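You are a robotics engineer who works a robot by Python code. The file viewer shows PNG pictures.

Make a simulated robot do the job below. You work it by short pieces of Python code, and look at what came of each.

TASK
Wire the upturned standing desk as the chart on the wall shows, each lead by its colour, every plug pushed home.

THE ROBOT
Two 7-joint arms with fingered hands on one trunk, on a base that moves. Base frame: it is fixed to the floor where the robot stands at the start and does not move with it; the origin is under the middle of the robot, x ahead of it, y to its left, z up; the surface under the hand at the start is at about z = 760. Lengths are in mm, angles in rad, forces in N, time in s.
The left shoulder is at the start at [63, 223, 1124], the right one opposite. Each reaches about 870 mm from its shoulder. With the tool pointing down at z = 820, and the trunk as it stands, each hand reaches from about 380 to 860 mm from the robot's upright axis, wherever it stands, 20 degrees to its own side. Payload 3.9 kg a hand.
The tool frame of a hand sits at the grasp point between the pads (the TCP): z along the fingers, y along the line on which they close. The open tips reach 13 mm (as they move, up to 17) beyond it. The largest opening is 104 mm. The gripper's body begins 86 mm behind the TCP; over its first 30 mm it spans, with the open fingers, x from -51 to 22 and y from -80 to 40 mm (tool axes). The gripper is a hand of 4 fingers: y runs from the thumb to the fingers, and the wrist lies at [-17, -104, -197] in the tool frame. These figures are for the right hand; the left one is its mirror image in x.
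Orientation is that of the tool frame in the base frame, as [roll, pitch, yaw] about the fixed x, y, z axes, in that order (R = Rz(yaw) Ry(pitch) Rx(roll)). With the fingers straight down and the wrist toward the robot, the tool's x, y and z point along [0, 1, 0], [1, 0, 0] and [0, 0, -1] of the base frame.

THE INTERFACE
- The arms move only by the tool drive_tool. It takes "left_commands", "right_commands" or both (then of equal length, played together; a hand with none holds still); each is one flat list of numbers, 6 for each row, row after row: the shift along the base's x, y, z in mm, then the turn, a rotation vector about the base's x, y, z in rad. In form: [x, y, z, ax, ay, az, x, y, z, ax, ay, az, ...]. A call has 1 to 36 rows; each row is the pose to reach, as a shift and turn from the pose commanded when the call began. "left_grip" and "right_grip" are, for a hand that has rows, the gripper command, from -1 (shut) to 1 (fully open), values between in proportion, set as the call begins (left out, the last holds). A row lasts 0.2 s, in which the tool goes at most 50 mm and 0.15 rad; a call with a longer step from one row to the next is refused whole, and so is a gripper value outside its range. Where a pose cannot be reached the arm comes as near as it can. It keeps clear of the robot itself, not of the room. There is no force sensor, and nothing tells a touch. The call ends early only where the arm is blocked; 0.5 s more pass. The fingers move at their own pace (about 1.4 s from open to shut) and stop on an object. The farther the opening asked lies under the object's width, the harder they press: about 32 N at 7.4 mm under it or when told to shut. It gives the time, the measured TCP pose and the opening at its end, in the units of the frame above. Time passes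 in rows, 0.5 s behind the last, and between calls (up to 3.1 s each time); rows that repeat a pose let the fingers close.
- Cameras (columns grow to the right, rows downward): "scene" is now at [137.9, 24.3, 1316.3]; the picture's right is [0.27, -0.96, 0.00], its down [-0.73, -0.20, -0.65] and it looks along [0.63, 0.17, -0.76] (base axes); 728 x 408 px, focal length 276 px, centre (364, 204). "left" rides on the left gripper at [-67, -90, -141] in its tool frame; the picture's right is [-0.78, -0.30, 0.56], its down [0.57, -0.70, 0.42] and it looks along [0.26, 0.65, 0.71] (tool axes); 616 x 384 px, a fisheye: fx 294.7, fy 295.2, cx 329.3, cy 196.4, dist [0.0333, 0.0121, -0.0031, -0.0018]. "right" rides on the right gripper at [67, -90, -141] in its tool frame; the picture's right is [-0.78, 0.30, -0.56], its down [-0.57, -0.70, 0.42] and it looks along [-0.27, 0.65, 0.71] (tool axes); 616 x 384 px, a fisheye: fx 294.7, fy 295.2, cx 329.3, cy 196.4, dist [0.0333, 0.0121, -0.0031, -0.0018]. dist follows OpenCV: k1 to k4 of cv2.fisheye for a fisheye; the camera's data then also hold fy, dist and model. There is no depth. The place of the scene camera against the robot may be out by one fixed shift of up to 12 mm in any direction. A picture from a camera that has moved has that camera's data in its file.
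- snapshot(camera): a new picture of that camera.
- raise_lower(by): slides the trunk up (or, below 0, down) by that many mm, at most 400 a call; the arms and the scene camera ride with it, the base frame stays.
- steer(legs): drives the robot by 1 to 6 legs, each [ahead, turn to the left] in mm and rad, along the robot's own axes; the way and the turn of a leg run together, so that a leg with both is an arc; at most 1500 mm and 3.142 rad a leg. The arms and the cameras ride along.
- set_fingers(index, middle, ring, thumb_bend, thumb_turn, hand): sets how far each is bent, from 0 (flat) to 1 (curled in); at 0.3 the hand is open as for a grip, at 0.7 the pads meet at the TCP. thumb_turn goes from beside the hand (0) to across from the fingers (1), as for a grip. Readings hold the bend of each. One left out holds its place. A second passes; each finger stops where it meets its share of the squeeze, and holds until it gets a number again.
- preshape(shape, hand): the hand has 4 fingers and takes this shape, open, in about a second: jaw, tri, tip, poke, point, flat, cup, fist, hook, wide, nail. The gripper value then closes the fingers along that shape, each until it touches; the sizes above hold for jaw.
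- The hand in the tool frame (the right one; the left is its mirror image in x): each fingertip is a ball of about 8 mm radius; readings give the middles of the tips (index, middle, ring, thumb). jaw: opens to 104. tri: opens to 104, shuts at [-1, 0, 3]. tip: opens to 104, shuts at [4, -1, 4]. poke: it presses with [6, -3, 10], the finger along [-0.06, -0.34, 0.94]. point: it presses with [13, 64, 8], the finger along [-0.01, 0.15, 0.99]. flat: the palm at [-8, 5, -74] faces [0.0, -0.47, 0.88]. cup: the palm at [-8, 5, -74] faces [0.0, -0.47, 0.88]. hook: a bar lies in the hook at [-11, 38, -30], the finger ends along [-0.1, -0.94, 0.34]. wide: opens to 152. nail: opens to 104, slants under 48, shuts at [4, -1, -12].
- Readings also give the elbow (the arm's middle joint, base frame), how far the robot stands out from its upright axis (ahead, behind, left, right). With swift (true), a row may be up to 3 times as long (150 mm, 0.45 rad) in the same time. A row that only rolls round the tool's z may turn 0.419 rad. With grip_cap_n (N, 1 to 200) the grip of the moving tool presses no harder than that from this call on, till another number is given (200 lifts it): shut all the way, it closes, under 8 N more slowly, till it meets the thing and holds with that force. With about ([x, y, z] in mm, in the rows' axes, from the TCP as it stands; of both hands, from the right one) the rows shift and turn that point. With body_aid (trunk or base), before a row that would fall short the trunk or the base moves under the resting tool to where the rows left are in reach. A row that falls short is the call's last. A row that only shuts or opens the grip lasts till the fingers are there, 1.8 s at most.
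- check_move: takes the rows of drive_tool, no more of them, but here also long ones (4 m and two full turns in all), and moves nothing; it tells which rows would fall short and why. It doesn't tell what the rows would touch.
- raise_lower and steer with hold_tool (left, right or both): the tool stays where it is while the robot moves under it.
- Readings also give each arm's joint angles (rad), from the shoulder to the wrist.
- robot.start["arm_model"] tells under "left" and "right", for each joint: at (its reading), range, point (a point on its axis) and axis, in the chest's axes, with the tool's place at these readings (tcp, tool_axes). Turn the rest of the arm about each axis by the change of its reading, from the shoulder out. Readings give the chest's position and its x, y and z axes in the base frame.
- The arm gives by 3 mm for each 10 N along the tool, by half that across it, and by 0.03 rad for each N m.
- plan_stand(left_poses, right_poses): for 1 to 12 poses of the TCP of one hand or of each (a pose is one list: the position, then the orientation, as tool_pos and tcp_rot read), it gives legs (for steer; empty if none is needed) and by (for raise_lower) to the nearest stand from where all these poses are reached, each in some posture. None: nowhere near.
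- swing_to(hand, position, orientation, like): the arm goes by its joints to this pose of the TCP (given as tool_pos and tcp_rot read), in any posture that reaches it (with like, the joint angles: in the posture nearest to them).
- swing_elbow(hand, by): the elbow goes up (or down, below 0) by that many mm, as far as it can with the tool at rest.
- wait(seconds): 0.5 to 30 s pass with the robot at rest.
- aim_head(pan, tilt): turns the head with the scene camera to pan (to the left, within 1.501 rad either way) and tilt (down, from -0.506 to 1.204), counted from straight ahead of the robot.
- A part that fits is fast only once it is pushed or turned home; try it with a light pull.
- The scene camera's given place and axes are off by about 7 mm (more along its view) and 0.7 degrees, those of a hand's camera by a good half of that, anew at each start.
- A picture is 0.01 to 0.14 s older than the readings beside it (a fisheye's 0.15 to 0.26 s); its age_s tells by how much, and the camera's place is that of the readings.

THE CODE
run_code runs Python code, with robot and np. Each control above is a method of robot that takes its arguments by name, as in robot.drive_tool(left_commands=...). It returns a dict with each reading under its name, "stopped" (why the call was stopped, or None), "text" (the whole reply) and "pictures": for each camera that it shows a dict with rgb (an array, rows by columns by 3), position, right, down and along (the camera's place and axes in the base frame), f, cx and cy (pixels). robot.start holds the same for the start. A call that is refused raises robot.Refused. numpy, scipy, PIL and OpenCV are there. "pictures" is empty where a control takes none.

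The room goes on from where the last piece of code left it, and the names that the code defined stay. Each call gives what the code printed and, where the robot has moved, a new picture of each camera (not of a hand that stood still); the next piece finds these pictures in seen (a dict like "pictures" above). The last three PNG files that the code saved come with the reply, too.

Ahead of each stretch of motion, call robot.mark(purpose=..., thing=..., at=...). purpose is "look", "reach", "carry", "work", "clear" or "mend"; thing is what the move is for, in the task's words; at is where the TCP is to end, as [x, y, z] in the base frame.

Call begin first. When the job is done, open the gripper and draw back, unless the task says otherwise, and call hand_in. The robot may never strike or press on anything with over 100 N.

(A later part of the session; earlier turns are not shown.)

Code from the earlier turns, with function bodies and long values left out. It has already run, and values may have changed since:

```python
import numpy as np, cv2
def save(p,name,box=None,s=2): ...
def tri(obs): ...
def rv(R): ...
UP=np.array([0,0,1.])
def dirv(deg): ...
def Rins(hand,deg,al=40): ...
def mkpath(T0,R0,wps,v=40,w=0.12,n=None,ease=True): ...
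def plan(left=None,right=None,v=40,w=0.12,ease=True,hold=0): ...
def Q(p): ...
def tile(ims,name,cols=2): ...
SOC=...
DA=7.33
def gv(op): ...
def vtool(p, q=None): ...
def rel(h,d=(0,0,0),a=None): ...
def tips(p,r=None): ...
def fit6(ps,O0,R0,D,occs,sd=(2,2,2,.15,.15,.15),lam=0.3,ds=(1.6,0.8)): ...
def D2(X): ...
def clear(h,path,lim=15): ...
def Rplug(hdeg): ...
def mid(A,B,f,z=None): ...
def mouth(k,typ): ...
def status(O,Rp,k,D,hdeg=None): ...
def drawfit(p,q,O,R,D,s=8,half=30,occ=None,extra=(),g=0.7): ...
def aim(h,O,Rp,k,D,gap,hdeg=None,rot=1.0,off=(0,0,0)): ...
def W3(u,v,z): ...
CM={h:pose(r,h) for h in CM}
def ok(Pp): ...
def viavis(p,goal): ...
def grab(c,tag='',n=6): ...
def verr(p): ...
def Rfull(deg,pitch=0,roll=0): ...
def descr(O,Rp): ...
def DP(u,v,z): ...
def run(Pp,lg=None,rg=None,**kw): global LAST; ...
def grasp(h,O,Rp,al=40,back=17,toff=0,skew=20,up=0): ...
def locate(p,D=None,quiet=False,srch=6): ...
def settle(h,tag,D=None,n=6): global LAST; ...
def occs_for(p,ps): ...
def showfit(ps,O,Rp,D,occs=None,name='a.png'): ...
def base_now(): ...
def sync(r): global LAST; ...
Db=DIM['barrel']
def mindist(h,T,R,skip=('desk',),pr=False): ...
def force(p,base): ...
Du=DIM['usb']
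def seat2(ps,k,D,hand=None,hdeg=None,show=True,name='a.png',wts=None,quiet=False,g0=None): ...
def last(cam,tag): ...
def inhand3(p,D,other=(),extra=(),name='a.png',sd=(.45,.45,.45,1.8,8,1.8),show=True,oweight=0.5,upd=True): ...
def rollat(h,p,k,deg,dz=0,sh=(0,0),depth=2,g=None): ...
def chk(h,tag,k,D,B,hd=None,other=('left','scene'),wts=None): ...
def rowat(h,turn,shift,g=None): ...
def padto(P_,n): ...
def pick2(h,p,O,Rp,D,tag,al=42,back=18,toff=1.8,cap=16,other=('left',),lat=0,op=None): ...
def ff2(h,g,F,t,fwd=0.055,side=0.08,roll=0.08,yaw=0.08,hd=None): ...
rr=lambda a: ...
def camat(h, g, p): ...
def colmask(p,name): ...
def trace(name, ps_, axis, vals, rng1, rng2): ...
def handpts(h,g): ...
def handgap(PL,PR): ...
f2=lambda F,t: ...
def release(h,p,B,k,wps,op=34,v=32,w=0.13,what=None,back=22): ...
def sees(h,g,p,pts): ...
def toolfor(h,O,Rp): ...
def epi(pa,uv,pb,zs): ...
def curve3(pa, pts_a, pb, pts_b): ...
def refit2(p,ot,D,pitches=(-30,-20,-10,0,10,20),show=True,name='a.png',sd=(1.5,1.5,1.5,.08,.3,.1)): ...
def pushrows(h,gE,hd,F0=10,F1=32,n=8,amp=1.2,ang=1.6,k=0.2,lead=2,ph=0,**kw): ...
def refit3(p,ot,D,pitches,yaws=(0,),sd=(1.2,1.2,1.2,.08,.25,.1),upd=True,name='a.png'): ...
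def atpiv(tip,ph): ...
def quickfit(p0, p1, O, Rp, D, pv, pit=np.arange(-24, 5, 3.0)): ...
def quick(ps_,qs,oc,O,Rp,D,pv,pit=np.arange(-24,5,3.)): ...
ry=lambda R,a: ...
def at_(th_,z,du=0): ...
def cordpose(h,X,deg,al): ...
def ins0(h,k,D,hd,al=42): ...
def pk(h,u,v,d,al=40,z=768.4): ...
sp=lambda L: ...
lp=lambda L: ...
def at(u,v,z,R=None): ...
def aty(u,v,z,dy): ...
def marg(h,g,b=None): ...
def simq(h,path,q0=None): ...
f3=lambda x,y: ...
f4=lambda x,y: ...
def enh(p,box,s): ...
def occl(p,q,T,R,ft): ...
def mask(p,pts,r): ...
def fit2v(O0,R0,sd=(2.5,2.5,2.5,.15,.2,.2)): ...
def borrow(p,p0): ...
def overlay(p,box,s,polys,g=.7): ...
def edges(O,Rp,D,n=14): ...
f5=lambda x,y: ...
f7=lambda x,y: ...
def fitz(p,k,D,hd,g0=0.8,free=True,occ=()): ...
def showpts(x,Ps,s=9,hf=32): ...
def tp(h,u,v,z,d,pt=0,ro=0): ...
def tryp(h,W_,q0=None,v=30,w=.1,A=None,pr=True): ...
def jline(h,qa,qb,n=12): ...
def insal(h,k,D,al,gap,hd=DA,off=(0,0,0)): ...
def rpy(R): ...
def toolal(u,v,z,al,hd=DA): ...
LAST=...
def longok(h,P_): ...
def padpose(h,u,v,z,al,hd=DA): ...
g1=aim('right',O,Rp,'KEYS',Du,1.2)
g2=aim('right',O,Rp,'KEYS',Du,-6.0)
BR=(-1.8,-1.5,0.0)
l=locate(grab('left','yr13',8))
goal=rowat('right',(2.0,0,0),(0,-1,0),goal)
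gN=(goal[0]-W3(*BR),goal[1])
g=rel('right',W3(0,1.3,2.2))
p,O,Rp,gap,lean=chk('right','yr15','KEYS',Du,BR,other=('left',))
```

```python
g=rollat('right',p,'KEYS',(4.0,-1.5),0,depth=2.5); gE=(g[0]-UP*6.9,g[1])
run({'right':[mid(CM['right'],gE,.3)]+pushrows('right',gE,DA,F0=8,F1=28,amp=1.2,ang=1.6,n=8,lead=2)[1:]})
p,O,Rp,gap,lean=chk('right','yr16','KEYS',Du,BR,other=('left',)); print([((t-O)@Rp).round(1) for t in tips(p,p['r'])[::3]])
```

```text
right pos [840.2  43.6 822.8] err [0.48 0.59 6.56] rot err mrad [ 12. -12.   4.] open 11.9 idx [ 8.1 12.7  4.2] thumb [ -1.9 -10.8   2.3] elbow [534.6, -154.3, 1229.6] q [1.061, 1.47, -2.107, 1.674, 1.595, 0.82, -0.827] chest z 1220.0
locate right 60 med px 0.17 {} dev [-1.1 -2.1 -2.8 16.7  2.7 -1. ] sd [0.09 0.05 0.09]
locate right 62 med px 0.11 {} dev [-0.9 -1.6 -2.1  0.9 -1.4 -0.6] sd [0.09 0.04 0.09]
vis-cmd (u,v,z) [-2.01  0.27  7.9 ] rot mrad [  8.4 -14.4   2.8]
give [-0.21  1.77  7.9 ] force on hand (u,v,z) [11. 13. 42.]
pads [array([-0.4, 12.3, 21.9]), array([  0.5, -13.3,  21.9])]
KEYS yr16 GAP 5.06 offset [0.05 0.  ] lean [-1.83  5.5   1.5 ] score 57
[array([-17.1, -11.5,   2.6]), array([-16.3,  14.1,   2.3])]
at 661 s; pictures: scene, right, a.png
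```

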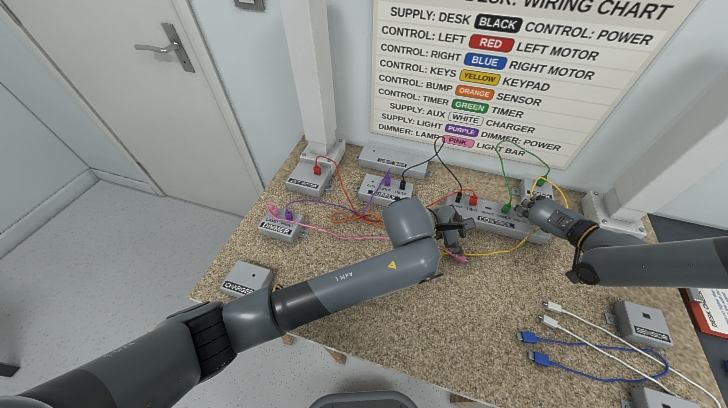

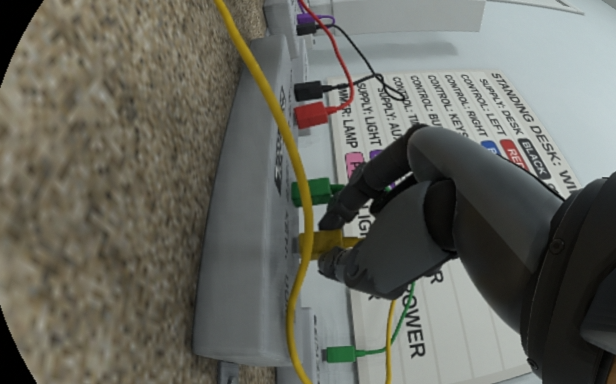

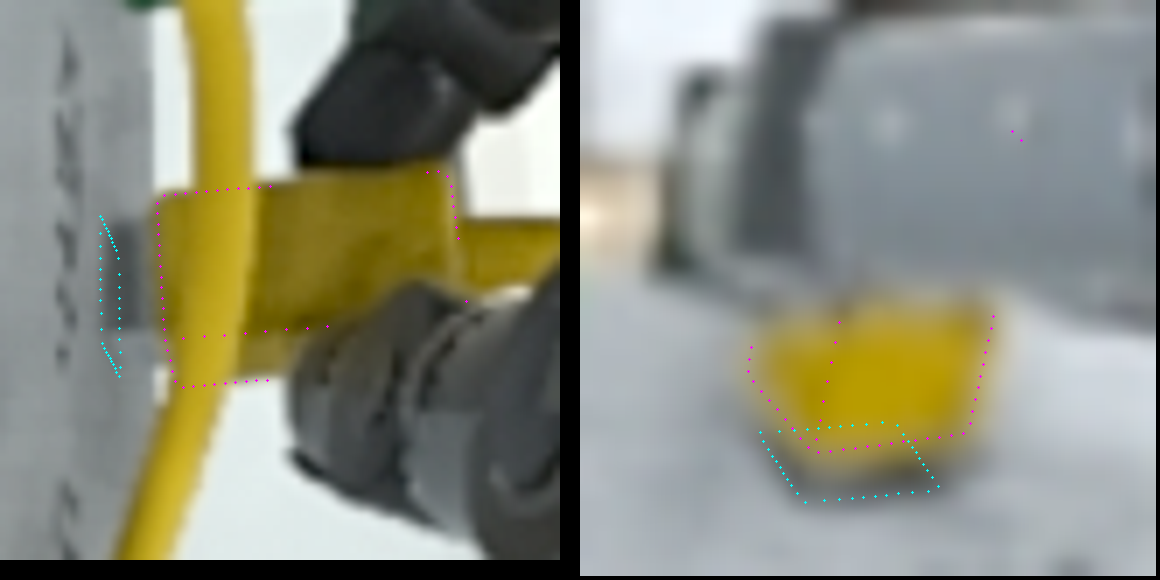

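```python
gE=(gE[0]+W3(-2.9,-0.5,-0.8),gE[1])
run({'right':pushrows('right',gE,DA,F0=10,F1=29,amp=1.3,ang=1.6,n=8,lead=2,ph=np.pi)})
p,O,Rp,gap,lean=chk('right','yr17','KEYS',Du,BR,other=('left',)); print([((t-O)@Rp).round(1) for t in tips(p,p['r'])[::3]])
```

```text
right pos [838.4  43.8 822. ] err [1.42 1.73 6.76] rot err mrad [  2. -10.   6.] open 12.0 idx [ 8.1 12.7  4.2] thumb [ -1.1 -11.1   1.8] elbow [538.2, -152.3, 1229.0] q [1.079, 1.47, -2.129, 1.682, 1.606, 0.822, -0.838] chest z 1218.7
locate right 55 med px 0.15 {} dev [ -0.7  -0.8  -0.6 -15.1  -1.7   0.2] sd [0.09 0.05 0.09]
locate right 63 med px 0.13 {} dev [-0.7 -1.2 -2.2 -0.4 -1.4  0.3] sd [0.08 0.04 0.08]
vis-cmd (u,v,z) [-0.94  0.24  7.31] rot mrad [  1.5 -11.7   4. ]
give [0.86 1.74 7.31] force on hand (u,v,z) [15. 13. 41.]
pads [array([-2.2, 11.6, 20.3]), array([ -2.2, -14. ,  20. ])]
KEYS yr17 GAP 2.77 offset [ 0.05 -0.02] lean [ 0.01 -0.22  0.3 ] score 57
[array([-17.5, -11.7,   2. ]), array([-17.2,  14. ,   2.3])]
at 664 s; pictures: scene, a.png
```

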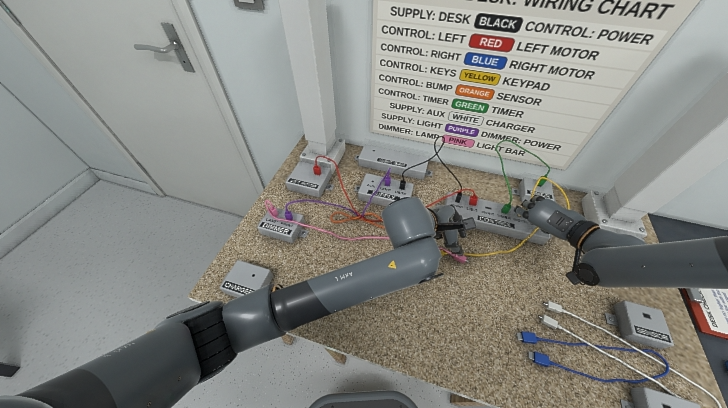

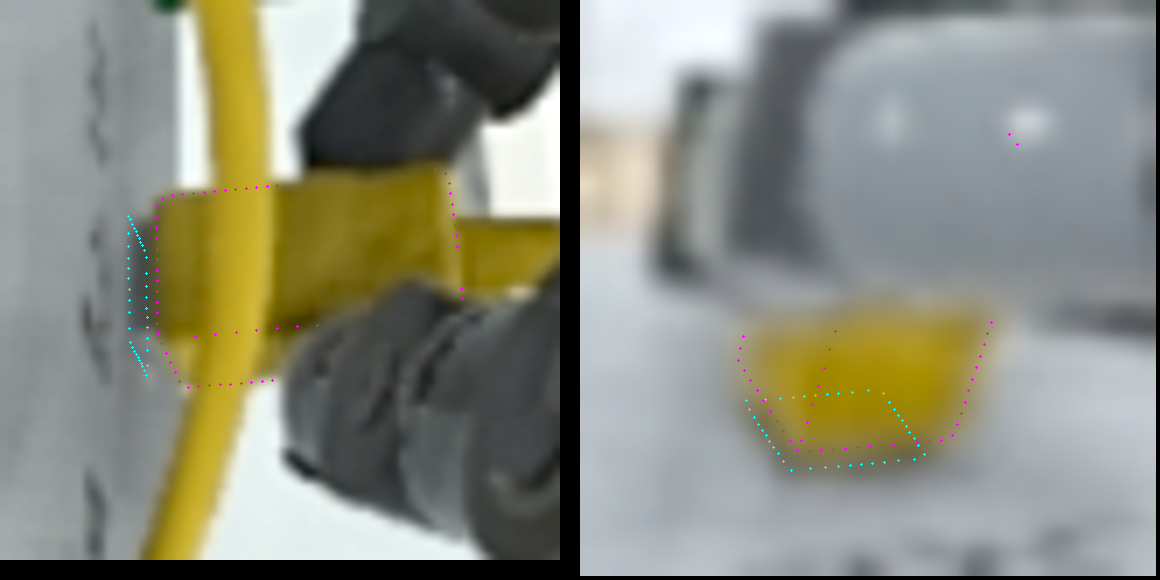

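```python
gE=(gE[0]+W3(0,0,-2.0),gE[1])
run({'right':pushrows('right',gE,DA,F0=24,F1=29,amp=1.3,ang=1.6,n=8,lead=1,ph=0)},rg=-1,grip_cap_n=27)
p,O,Rp,gap,lean=chk('right','yr18','KEYS',Du,BR,other=('left',)); print([((t-O)@Rp).round(1) for t in tips(p,p['r'])[::3]])
```

```text
right pos [838.1  43.6 820.3] err [1.12 1.53 7.06] rot err mrad [ 1. -7.  2.] open 11.9 idx [ 7.7 13.1  2.3] thumb [  0.2 -11.2   2.4] elbow [534.4, -152.3, 1229.5] q [1.061, 1.468, -2.11, 1.677, 1.604, 0.815, -0.834] chest z 1218.7
locate right 64 med px 0.11 {} dev [ 1.  -2.3 -1.3 -1.1 -1.   0.8] sd [0.08 0.04 0.08]
vis-cmd (u,v,z) [-0.67  0.03  6.87] rot mrad [ 0.9 -6.8  2.4]
give [1.13 1.53 6.87] force on hand (u,v,z) [16. 11. 39.]
pads [array([-3. , 11.5, 19.4]), array([ -2.4, -13.8,  16.2])]
KEYS yr18 GAP 0.18 offset [ 0.05 -0.05] lean [-1.02  2.26  0.25] score 60
[array([-19.3, -11.1,   4. ]), array([-15.7,  14.1,   3.3])]
at 667 s; pictures: scene, a.png
```

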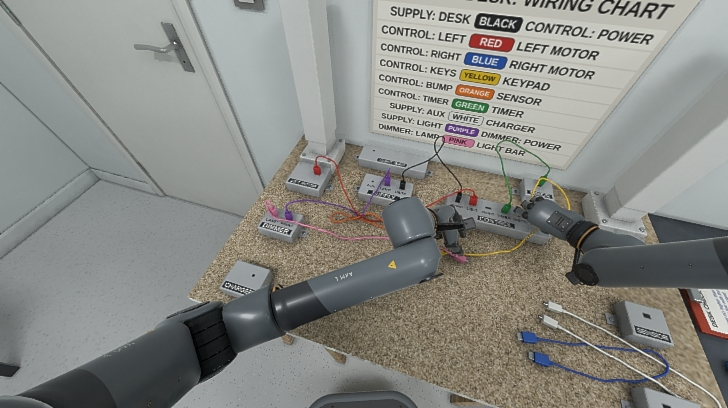

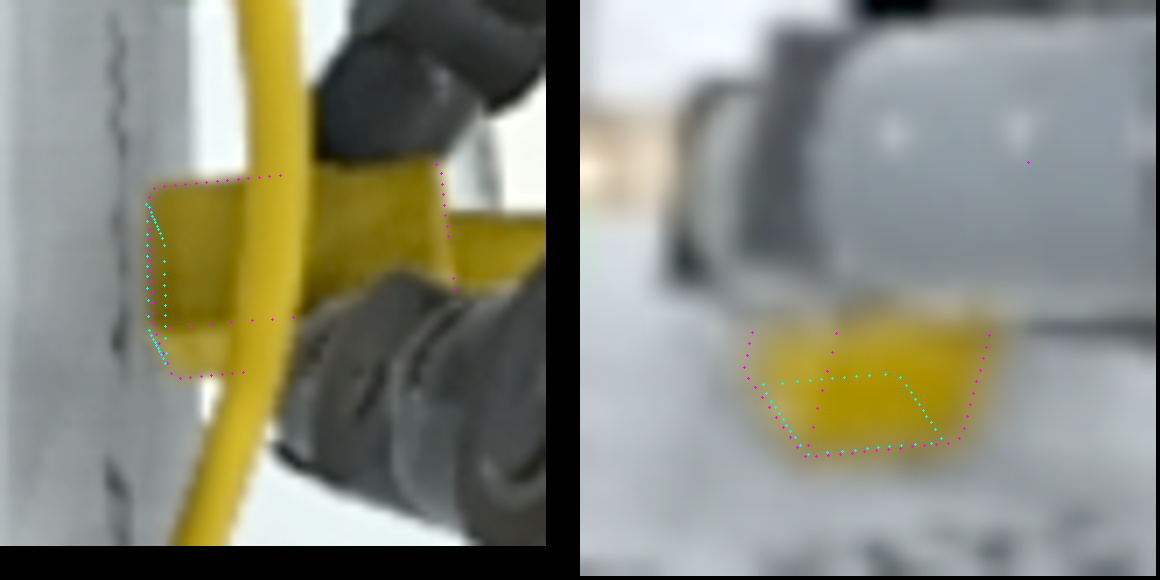

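```python
bx,by,hd0,cz=base_now(); B8=(bx,by,8,cz); B0=(bx,by,0,cz)
for b in (B8,B0):
    for hd_ in (25,40,55,70):
        g=ins0('left','LBAR',Db,hd_); print(b[2],hd_,marg('left',g,b),mindist('left',*g))
    print('pick',marg('left',pk('left',670,70,-95),b))
pR=last('right','yr18'); gLB=ins0('left','LBAR',Db,45)
for (u,v,z,d,al) in [(790,190,900,80,45),(800,170,900,60,50),(800,200,920,70,35),(810,150,900,45,50),(790,210,890,90,55)]:
    g=grasp('right',DP(u,v,z),Rfull(d),al,0,0,14); print((u,v,z,d,al),D2(camat('right',g,pR)['position']).round(0),sees('right',g,pR,[SOC['LBAR']+UP*15]),marg('right',g,B8),handgap([gLB],[g]))
for (u,v,z,hd_,al) in [(800,230,900,70,55),(820,230,930,80,60),(830,210,940,90,65)]:
    g=(DP(u,v,z),Rins('right',hd_,al)); print((u,v,z,hd_,al),D2(camat('right',g,pR)['position']).round(0),sees('right',g,pR,[SOC['LBAR']+UP*15]),marg('right',g,B8),handgap([gLB],[g]))
```

```text
8 25 (0.68, array([ 0.9 ,  0.55, -1.23,  0.71,  0.35,  0.13,  0.02]), array([ 403.,  543., 1077.])) (22.5, 'thIP', 'LBAR')
8 40 (0.69, array([ 0.74,  0.34, -0.67,  0.73, -0.11, -0.18,  0.03]), array([ 389.,  500., 1034.])) (22.5, 'thIP', 'LBAR')
8 55 (0.55, array([ 0.82,  0.29, -0.79,  0.59, -0.53, -0.39,  0.67]), array([ 405.,  481., 1045.])) (21.1, 'idxDIP', 'wall')
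8 70 (0.41, array([ 1.12,  0.27, -1.77,  0.45,  0.18, -0.65,  1.14]), array([ 443.,  456., 1093.])) (3.0, 'cam', 'plug DESK')
pick (0.54, array([ 0.16,  0.14, -0.71,  1.61,  0.25, -0.82,  1.  ]), array([238., 446., 937.]))
0 25 (1.04, array([ 0.63,  0.71, -0.74,  1.08,  0.93, -0.16, -0.84]), array([ 392.,  564., 1053.])) (22.5, 'thIP', 'LBAR')
0 40 (0.92, array([ 0.58,  0.57, -0.66,  0.95, -0.19, -0.24,  0.23]), array([ 389.,  533., 1026.])) (22.5, 'thIP', 'LBAR')
0 55 (0.84, array([ 0.64,  0.5 , -0.71,  0.88, -0.44, -0.5 ,  0.59]), array([ 404.,  511., 1028.])) (21.1, 'idxDIP', 'wall')
0 70 (0.74, array([ 0.86,  0.53, -1.18,  0.77, -0.2 , -0.79,  0.94]), array([ 444.,  498., 1066.])) (3.0, 'cam', 'plug DESK')
pick (0.79, array([ 0.14,  0.38, -0.75,  1.73,  0.23, -0.76,  1.26]), array([267., 498., 949.]))
(790, 190, 900, 80, 45) [ 699.  175. 1065.] [([170.0, 197.0], 430)] (0.78, array([ 0.6 ,  0.58, -0.97,  1.74,  0.16, -0.98,  2.09]), array([ 434., -115., 1024.])) 104
(800, 170, 900, 60, 50) [ 701.  176. 1060.] [([139.0, 277.0], 426)] (0.52, array([ 0.57,  0.51, -1.  ,  1.7 , -0.09, -1.16,  2.48]), array([ 425., -100., 1009.])) 115
(800, 200, 920, 70, 35) [ 721.  227. 1089.] [([136.0, 217.0], 408)] (0.65, array([ 1.73,  0.6 , -1.91,  1.48, -2.17,  0.85, -0.55]), array([ 537.,  -21., 1294.])) 82
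(810, 150, 900, 45, 50) [ 715.  181. 1060.] [([119.0, 348.0], 414)] (0.21, array([ 0.23, -0.2 , -0.43,  1.51, -0.71, -1.12,  2.08]), array([310.,  60., 951.])) 126
(790, 210, 890, 90, 55) [ 699.  152. 1045.] [([222.0, 181.0], 431)] (0.86, array([ 0.57,  0.59, -0.96,  1.65,  0.28, -0.64,  1.97]), array([ 426., -121., 1019.])) 91
(800, 230, 900, 70, 55) [823.  61. 979.] [([304.0, 399.0], 398)] (0.29, array([ 1.18, -0.1 ,  0.2 ,  0.52,  0.81, -1.72, -2.49]), array([ 498.,   97., 1129.])) 46
(820, 230, 930, 80, 60) [ 874.   74. 1020.] [([286.0, 407.0], 391)] None 49
(830, 210, 940, 90, 65) [ 911.   74. 1042.] [([289.0, 426.0], 395)] None 70
at 667 s; pictures: none, as the robot has not moved
```

```python
A=CM['right']; wps=[(A[0]+W3(-52,0,26),A[1]),(DP(740,-70,900),Rins('right',20,38))]
release('right',p,BR,'KEYS',wps,op=19,v=26,what='CONTROL KEYS',back=24)
p=settle('right','yr19'); l=locate(grab('left','yr19',8)); seat2([p,l],'KEYS',Du,'right',wts=[1,.7]); seat2([p,l],'CTIMER',Du,'right',wts=[1,.7],name='b.png')
print(marg('right',CM['right'],B8),marg('left',CM['left'],B8))
```

```text
clear right [(3.4, ('idxDIP', 'plug CTIMER'), 0)]
right fail [] margin 0.38 worst (84, 'fore', 'SENSOR', 2) end q [ 1.2   1.96 -2.18  2.07  0.86  0.52 -0.78] elbow [ 437. -219. 1302.]
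right pos [837.9  43.  821.6] err [ 0.04 -0.65  1.84] rot err mrad [-2. -2.  2.] open 11.8 idx [ 7.7 13.1  2.3] thumb [ -0.5 -11.9   2. ] elbow [531.8, -153.1, 1232.9] q [1.066, 1.477, -2.108, 1.688, 1.602, 0.803, -0.836] chest z 1218.8
right pos [743.3  24.6 901.1] err [ 0.42 -0.38  1.1 ] rot err mrad [-3.  1.  1.] open 21.6 idx [ 7.9 17.3  3.8] thumb [  0.4 -17.9   1.8] elbow [436.2, -220.9, 1303.2] q [1.19, 1.963, -2.168, 2.073, 0.846, 0.511, -0.777] chest z 1218.8
locate right 225 med px 0.14 2 dev [-0.5 -1.6 -2.7  2.1 -2.2  0.4] sd [0.08 0.05 0.09]
vis-cmd (u,v,z) [-1.66 -2.64  0.94] rot mrad [-3.5  0.5 -0.3]
locate left 301 med px 0.05 3 dev [ 0.4 -1.3 -0.5  0.3  0.1 -0.5] sd [0.1  0.08 0.09]
KEYS yr19 GAP 0.42 offset [ 0.01 -0.03] lean [-0.55  1.74  0.1 ] score 63
CTIMER yr19 GAP 0.57 offset [-0.02 -0.03] lean [-0.79 -0.9   0.14] score 56
(0.85, array([ 0.38,  1.34, -0.9 ,  1.67, -0.47,  0.49,  0.35]), array([ 356., -279., 1148.])) (0.58, array([ 0.2 ,  0.27, -0.8 ,  1.93,  0.12, -1.11,  1.28]), array([244., 483., 945.]))
at 671 s; pictures: scene, right, a.png, b.png
```

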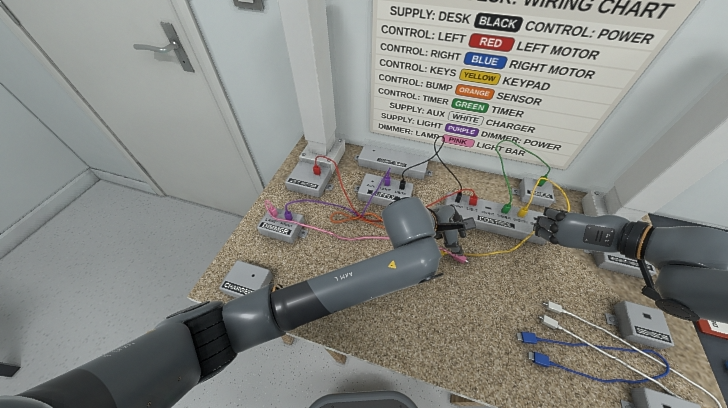

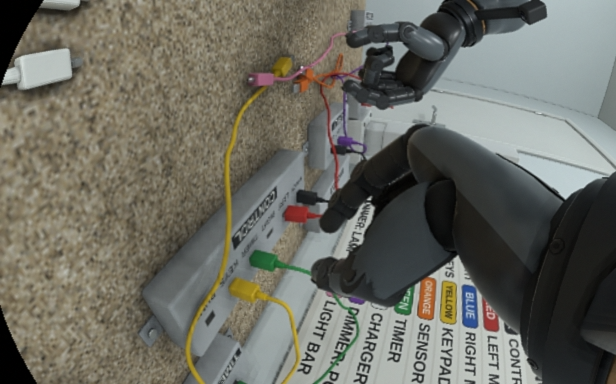

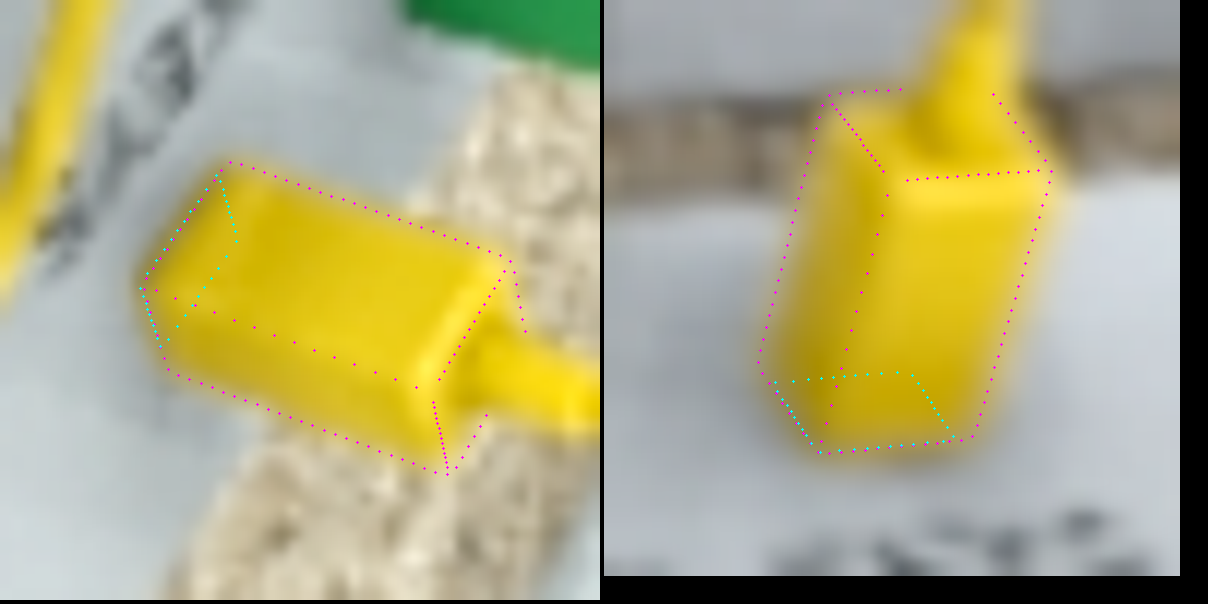

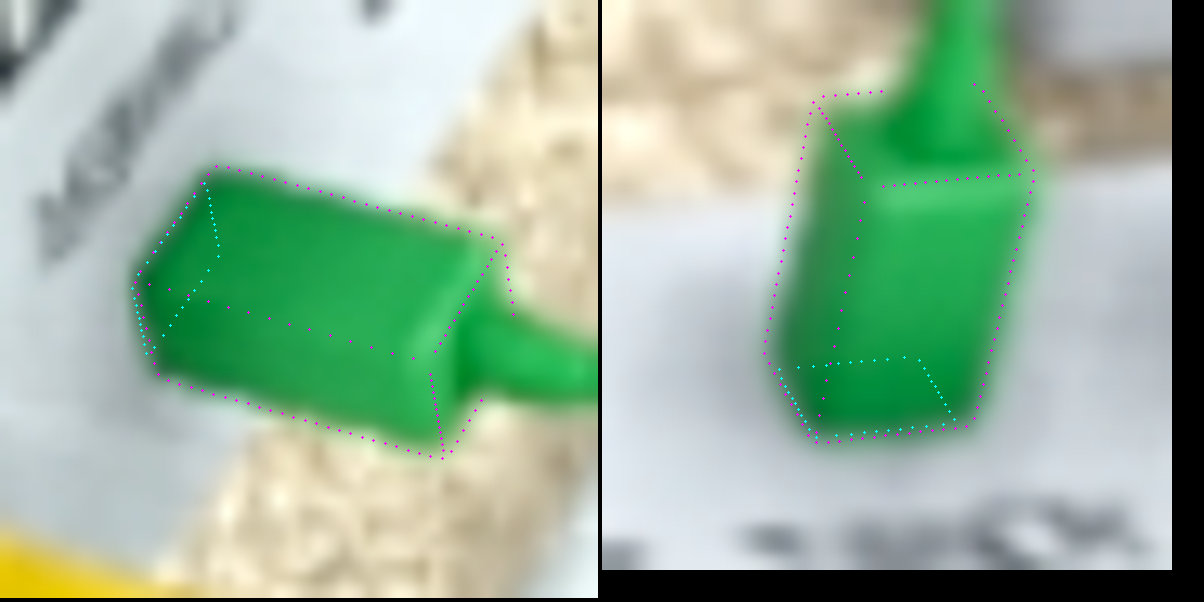

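```python
robot.mark(purpose='reach',thing='pink plug (for LIGHT BAR); turn the base first',at=[float(x) for x in pk('left',670,70,-95)[0]])
r=robot.steer(legs=[[0,float(np.radians(8-hd0))]],hold_tool='both'); sync(r); print(r['left_joint angles'],r['right_joint angles'])
l=grab('left','pn4',8); l['loose']=10; l=locate(l,srch=10); o=grab('right','pn4',8); o['loose']=10; o=locate(o,srch=10); verr(l); verr(o)
s=grab('scene','pn4',8); s['loose']=10; s=locate(s,srch=10)
save(l,'a.png',(200,170,460,384),4)
```

```text
None base [133.1, 185.0, 0.136] chest [132.0, 186.5, 1220.4] L [637.  188.1 863.1] R [744.9  25.1 899.7]
[0.33, 0.445, -0.93, 1.95, 0.171, -1.051, 1.496] [1.286, 1.482, -2.021, 1.899, 0.735, 0.387, -0.588]
locate left 300 med px 0.05 3 dev [ 0.3 -2.4 -0.7  1.3 -0.3 -2.8] sd [0.1  0.08 0.09]
locate right 225 med px 0.14 2 dev [ 0.7 -4.  -2.2  1.  -2.5 -2.6] sd [0.09 0.05 0.09]
vis-cmd (u,v,z) [-0.85 -2.38  1.51] rot mrad [ 0.7 -0.6 -2.6]
vis-cmd (u,v,z) [-3.7  -3.36  0.55] rot mrad [-0.1 -0.7 -5.4]
locate scene 309 med px 0.03 0 dev [-0.1 -0.  -0.   0.6  0.4  1. ] sd [0.67 0.47 0.3 ]
at 675 s; pictures: scene, a.png
```

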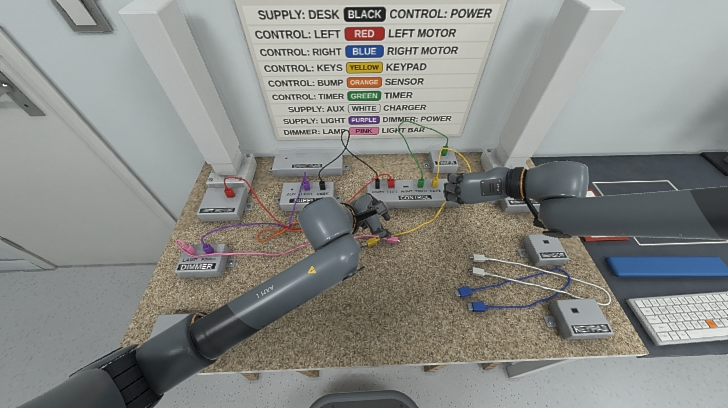

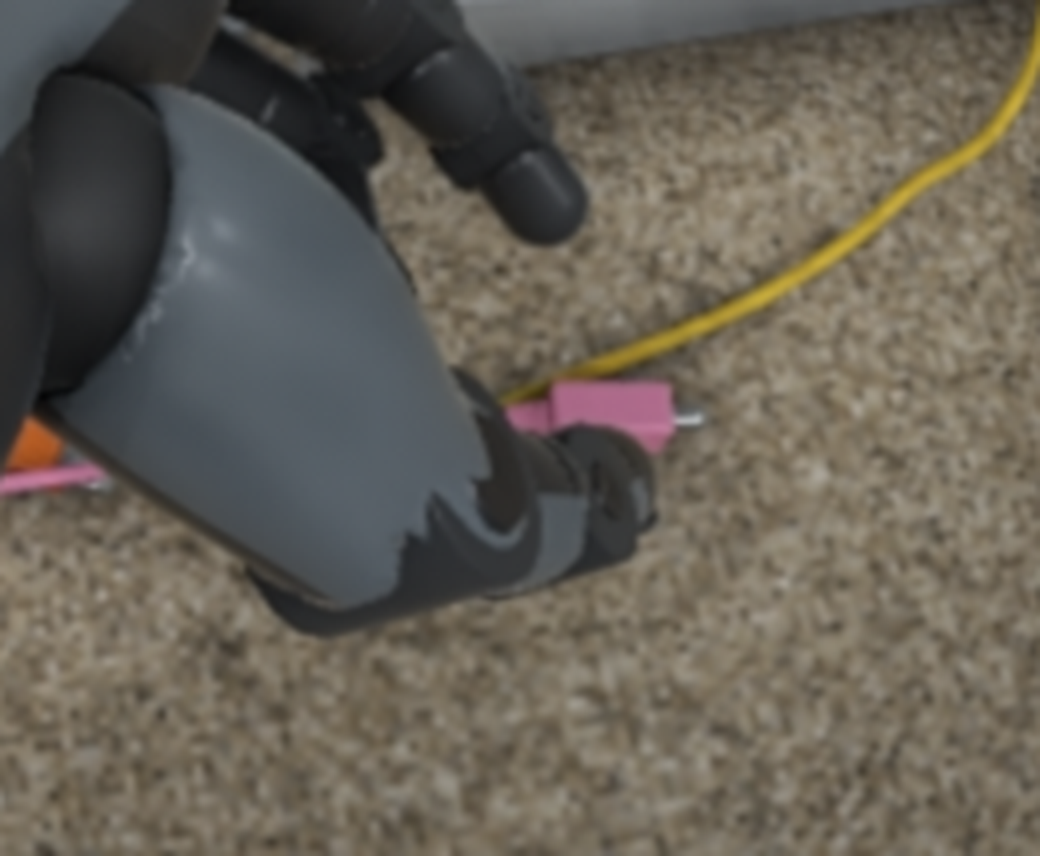

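```python
X,e=tri([(Q(l),np.array([200+705/4,170+419/4])),(Q(o),np.array([249.,78.5]))]); print(D2(X),e)
oc=occs_for(l,[l,o]); O0=X-dirv(-90)*9.7; res=[]
for roll in (0,90):
    O,Rp,sc=fit6([l,o],O0,Rfull(-90,8,roll),Db,oc,sd=(3,3,3,.3,.25,.2),ds=(2.2,1.3,.8)); descr(O,Rp); print(sc); res.append((sc,O,Rp))
tile([drawfit(x,Q(x),r_[1],r_[2],Db,10,27,c) for r_ in res for x,c in zip([l,o],oc)],'a.png'); tile([enh(o,(225,35,325,115),9)],'b.png',1)
```

```text
[668.31  55.06 770.41] [array([-0. , -0.2]), array([-0.1, -0.2])]
O [657.56 149.66 770.96] desk [671.28  64.54 770.96] dir -91.8 pitch(nose down) 7.9 roll 4.5
51.95764927484535
O [657.69 149.65 770.29] desk [671.41  64.51 770.29] dir -91.9 pitch(nose down) 8.2 roll 89.8
53.04783431924311
at 675 s; pictures: a.png, b.png
```

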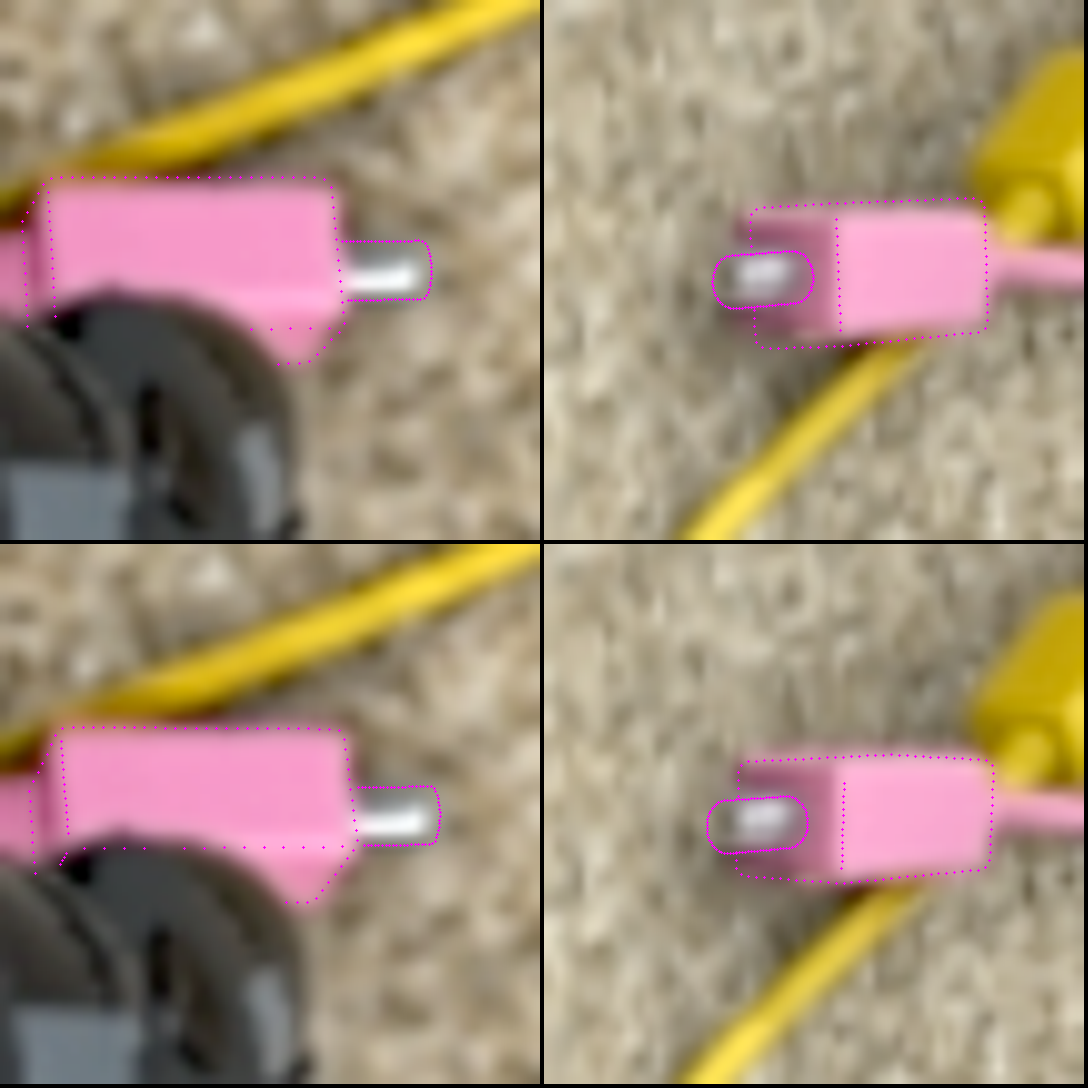

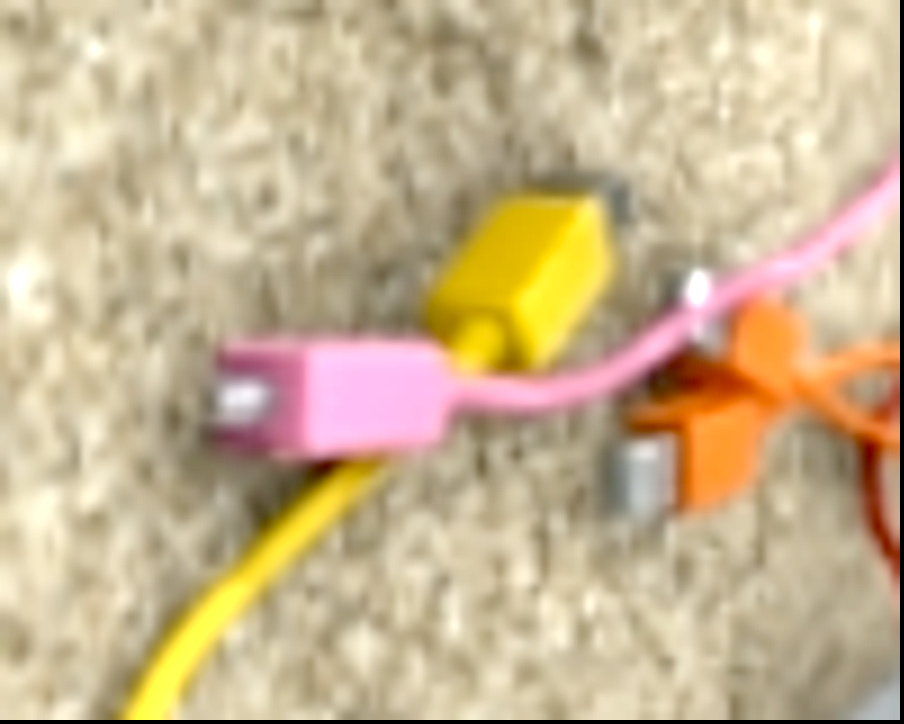

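```python
Dbs=dict(Db); Dbs['W'],Dbs['T']=Db['T'],Db['W']
O=res[1][1]; Rp=Rfull(-91.9,8,0); gP=grasp('left',O,Rp,40,18,1.5,14); g=viavis(l,gP); hov=(g[0]+UP*18,g[1])
Pp=plan(left=[hov],v=22,w=.08,hold=1); clear('left',Pp['left']); print(ok(Pp)); run(Pp,lg=gv(26))
p=settle('left','pn5'); o=locate(grab('right','pn5',8)); oc=occs_for(p,[p,o])
O,Rp,sc=fit6([p,o],O,Rp,Dbs,oc,sd=(2,2,2,.1,.1,.1)); descr(O,Rp); showfit([p,o],O,Rp,Dbs,oc)
```

```text
clear left []
True
left pos [658.8 174.3 791.2] err [-0.11 -0.74 -0.5 ] rot err mrad [ 0.  2. -1.] open 26.6 idx [-9.6 21.8  4.2] thumb [ -0.2 -21.1   2.9] elbow [288.1, 501.8, 962.8] q [0.372, 0.346, -0.991, 1.67, 0.12, -0.916, 1.459] chest z 1220.4
locate left 223 med px 0.04 5 dev [-0.2  1.7  3.7 -2.5  0.   2.9] sd [0.08 0.07 0.08]
vis-cmd (u,v,z) [-1.81 -0.17  4.14] rot mrad [-4.   3.2  1.7]
locate right 198 med px 0.15 2 dev [ 1.4 -2.9 -2.3  0.8 -2.2 -0. ] sd [0.09 0.05 0.09]
O [657.62 149.57 770.44] desk [671.33  64.44 770.44] dir -91.3 pitch(nose down) 7.5 roll 1.9
at 676 s; pictures: scene, left, a.png
```

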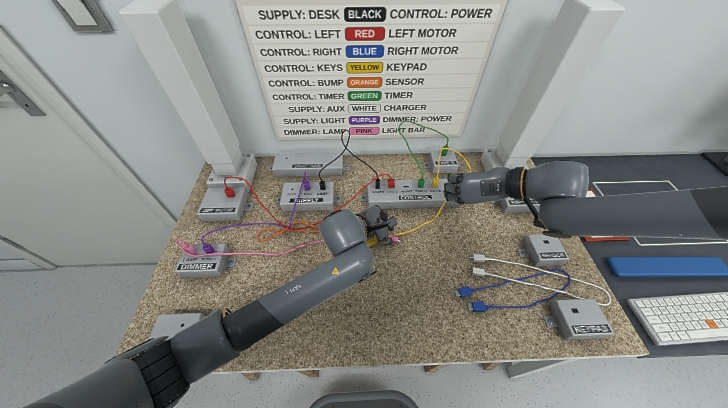

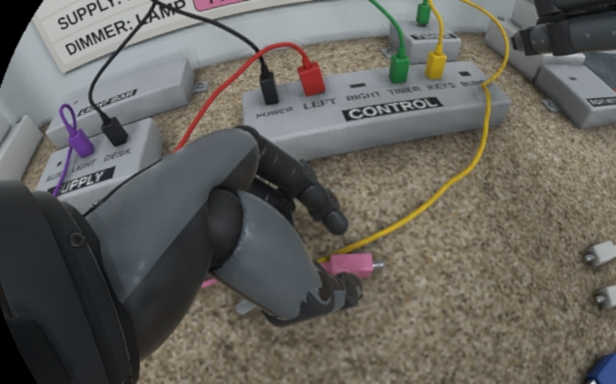

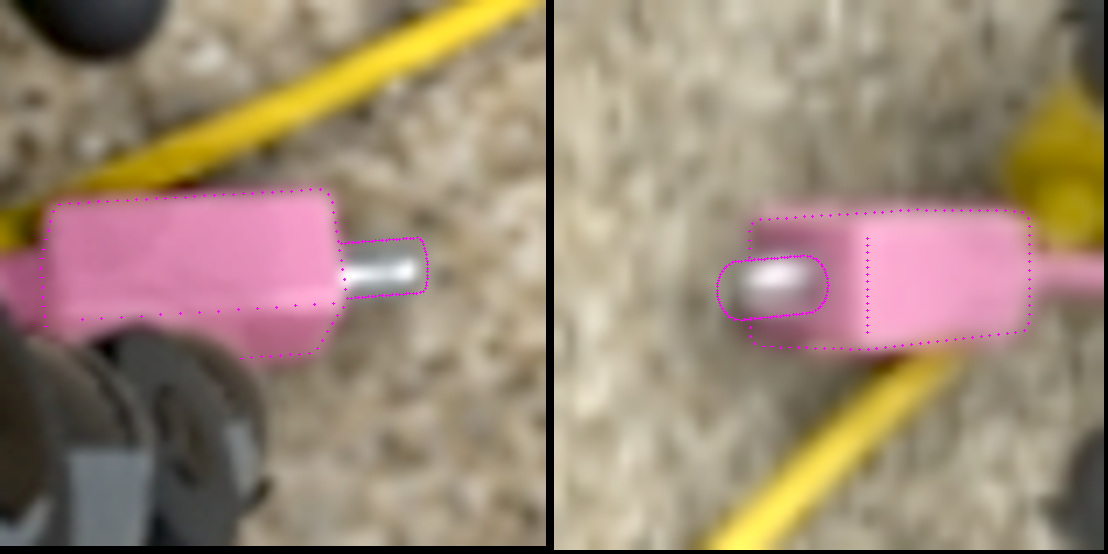

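```python
import inspect
p=last('left','pn5'); descr(O,Rp); print(Dbs,Db)
robot.mark(purpose='reach',thing='free plug of the pink lead',at=[float(x) for x in grasp('left',O,Rp,40,18,1.5,14)[0]])
p,O2,R2=pick2('left',p,O,Rp,Dbs,'pn6',40,back=18,toff=1.5,other=('right',))
print(LAST['left_opening'] if 'left_opening' in LAST else [k for k in LAST if 'left' in k])
```

```text
O [657.62 149.57 770.44] desk [671.33  64.44 770.44] dir -91.3 pitch(nose down) 7.5 roll 1.9
{'L': 27.2, 'W': 12.3, 'T': 15, 'l': 9.7, 'w': 5.5, 't': 0, 'rho': 1.2} {'L': 27.2, 'W': 15, 'T': 12.3, 'l': 9.7, 'w': 5.5, 't': 0, 'rho': 1.2}
shift [  0.58  -2.19 -20.71] turn [-0.28 -2.05  0.13]
left pos [660.1 174.  773.2] err [0.34 1.07 2.21] rot err mrad [-1.  1. -4.] open 26.6 idx [-9.6 21.8  4.2] thumb [ -0.2 -21.1   2.9] elbow [282.0, 500.8, 960.1] q [0.351, 0.333, -1.011, 1.604, 0.049, -0.822, 1.491] chest z 1220.8
left pos [660.1 173.4 772.5] err [0.34 0.47 1.51] rot err mrad [-3.  2. -3.] open 6.0 idx [-7.2  7.2  4.4] thumb [ -0.8 -16.9   2.9] elbow [282.0, 500.8, 960.1] q [0.353, 0.333, -1.011, 1.606, 0.052, -0.824, 1.491] chest z 1220.8
left pos [659.3 171.4 774.3] err [-0.46 -1.53  3.31] rot err mrad [-3.  2. -3.] open 2.1 idx [-6.6  5.4  3.9] thumb [  2.9 -15.    3. ] elbow [282.0, 500.8, 960.1] q [0.353, 0.333, -1.011, 1.607, 0.052, -0.826, 1.491] chest z 1220.5
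locate left 199 med px 0.04 {'AUX': [-0.1, 0.1], 'RIGHT': [0.0, -0.0], 'BUMP': [0.1, -0.0], 'LBAR': [0.1, -0.0], 'RMOT': [0.0, 0.0]} dev [-0.3 -0.4 -0.9  0.3 -0.1  2.2] sd [0.07 0.07 0.08]
vis-cmd (u,v,z) [-1.41 -1.55  4.07] rot mrad [-2.9  2.8 -2.5]
O [657.64 158.91 772.11] desk [672.54  73.7  772.11] dir -87.9 pitch(nose down) 8.6 roll 1.9
PAD [[ -5.88   7.96   1.68]
 [-10.62 -13.88  -1.16]]
2.1
at 680 s; pictures: scene, left, a.png
```

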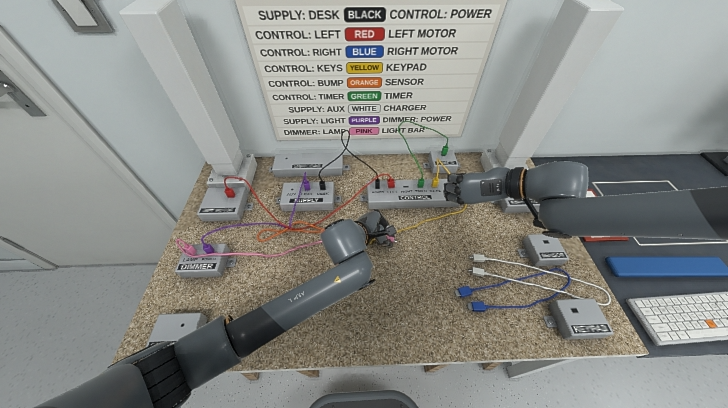

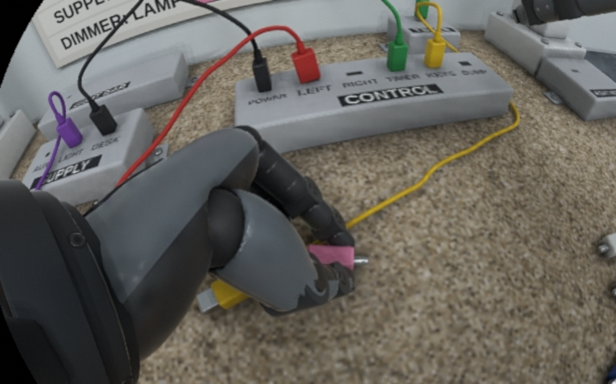

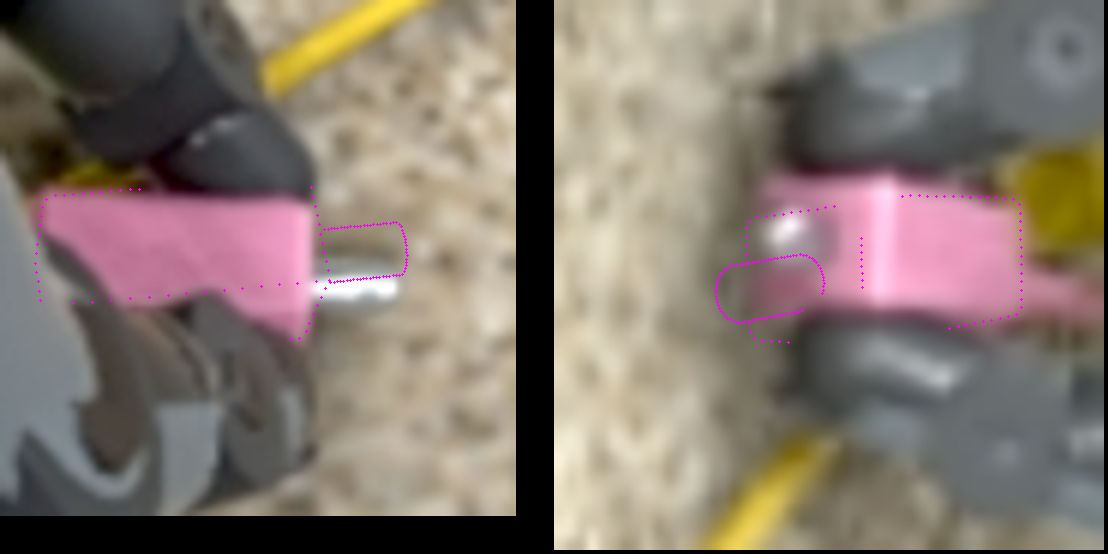

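```python
pr=last('right','pn6'); p5=last('left','pn5')
print([D2(t).round(1) for t in tips(p,p['r'])])
print(LAST['text'])
```

```text
[array([680.9,  78.5, 774.9]), array([672.3, 124.6, 815.4]), array([667.9, 144.6, 811.8]), array([659.7,  85.7, 772.1])]
time: 679.7
left_tool_pos: [659.3, 171.4, 774.3]
left_tcp_rot: [-3.056, 0.564, 1.808]
left_opening: 2.1
left_shape: tip
left_bend: [0.7, 0.99, 1.0, 0.66, 1.0]
left_fingertips: [[-6.6, 5.4, 3.9], [11.3, -3.2, -54.8], [30.4, -6.0, -62.4], [2.9, -15.0, 3.0]]
left_joint angles: [0.353, 0.333, -1.011, 1.607, 0.052, -0.826, 1.491]
left_elbow: [282.0, 500.8, 960.1]
right_tool_pos: [744.5, 25.1, 899.9]
right_tcp_rot: [-3.137, 0.904, -2.787]
right_opening: 21.6
right_shape: tip
right_bend: [0.63, 0.93, 0.95, 0.61, 1.0]
right_fingertips: [[7.9, 17.3, 3.8], [-10.7, -4.3, -46.8], [-30.2, -7.3, -53.2], [0.4, -17.9, 1.8]]
right_joint angles: [1.285, 1.482, -2.021, 1.899, 0.735, 0.387, -0.59]
right_elbow: [413.8, -255.1, 1260.5]
left joints allow a turn about the tool's z of: [2.443, -1.047]
trunk travel left (down, up): [-673.0, 267.0]
robot x, y, heading: [133.0, 185.0, 0.136]
stands out: [602.0, 240.0, 359.0, 556.0]
chest position: [132.4, 188.6, 1220.5]
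chest axes: [[0.9902, 0.1393, 0.0004], [-0.1393, 0.9902, 0.0003], [-0.0004, -0.0004, 1.0]]
head pan, tilt: [-0.052, 0.901]
at 680 s; pictures: none, as the robot has not moved
```

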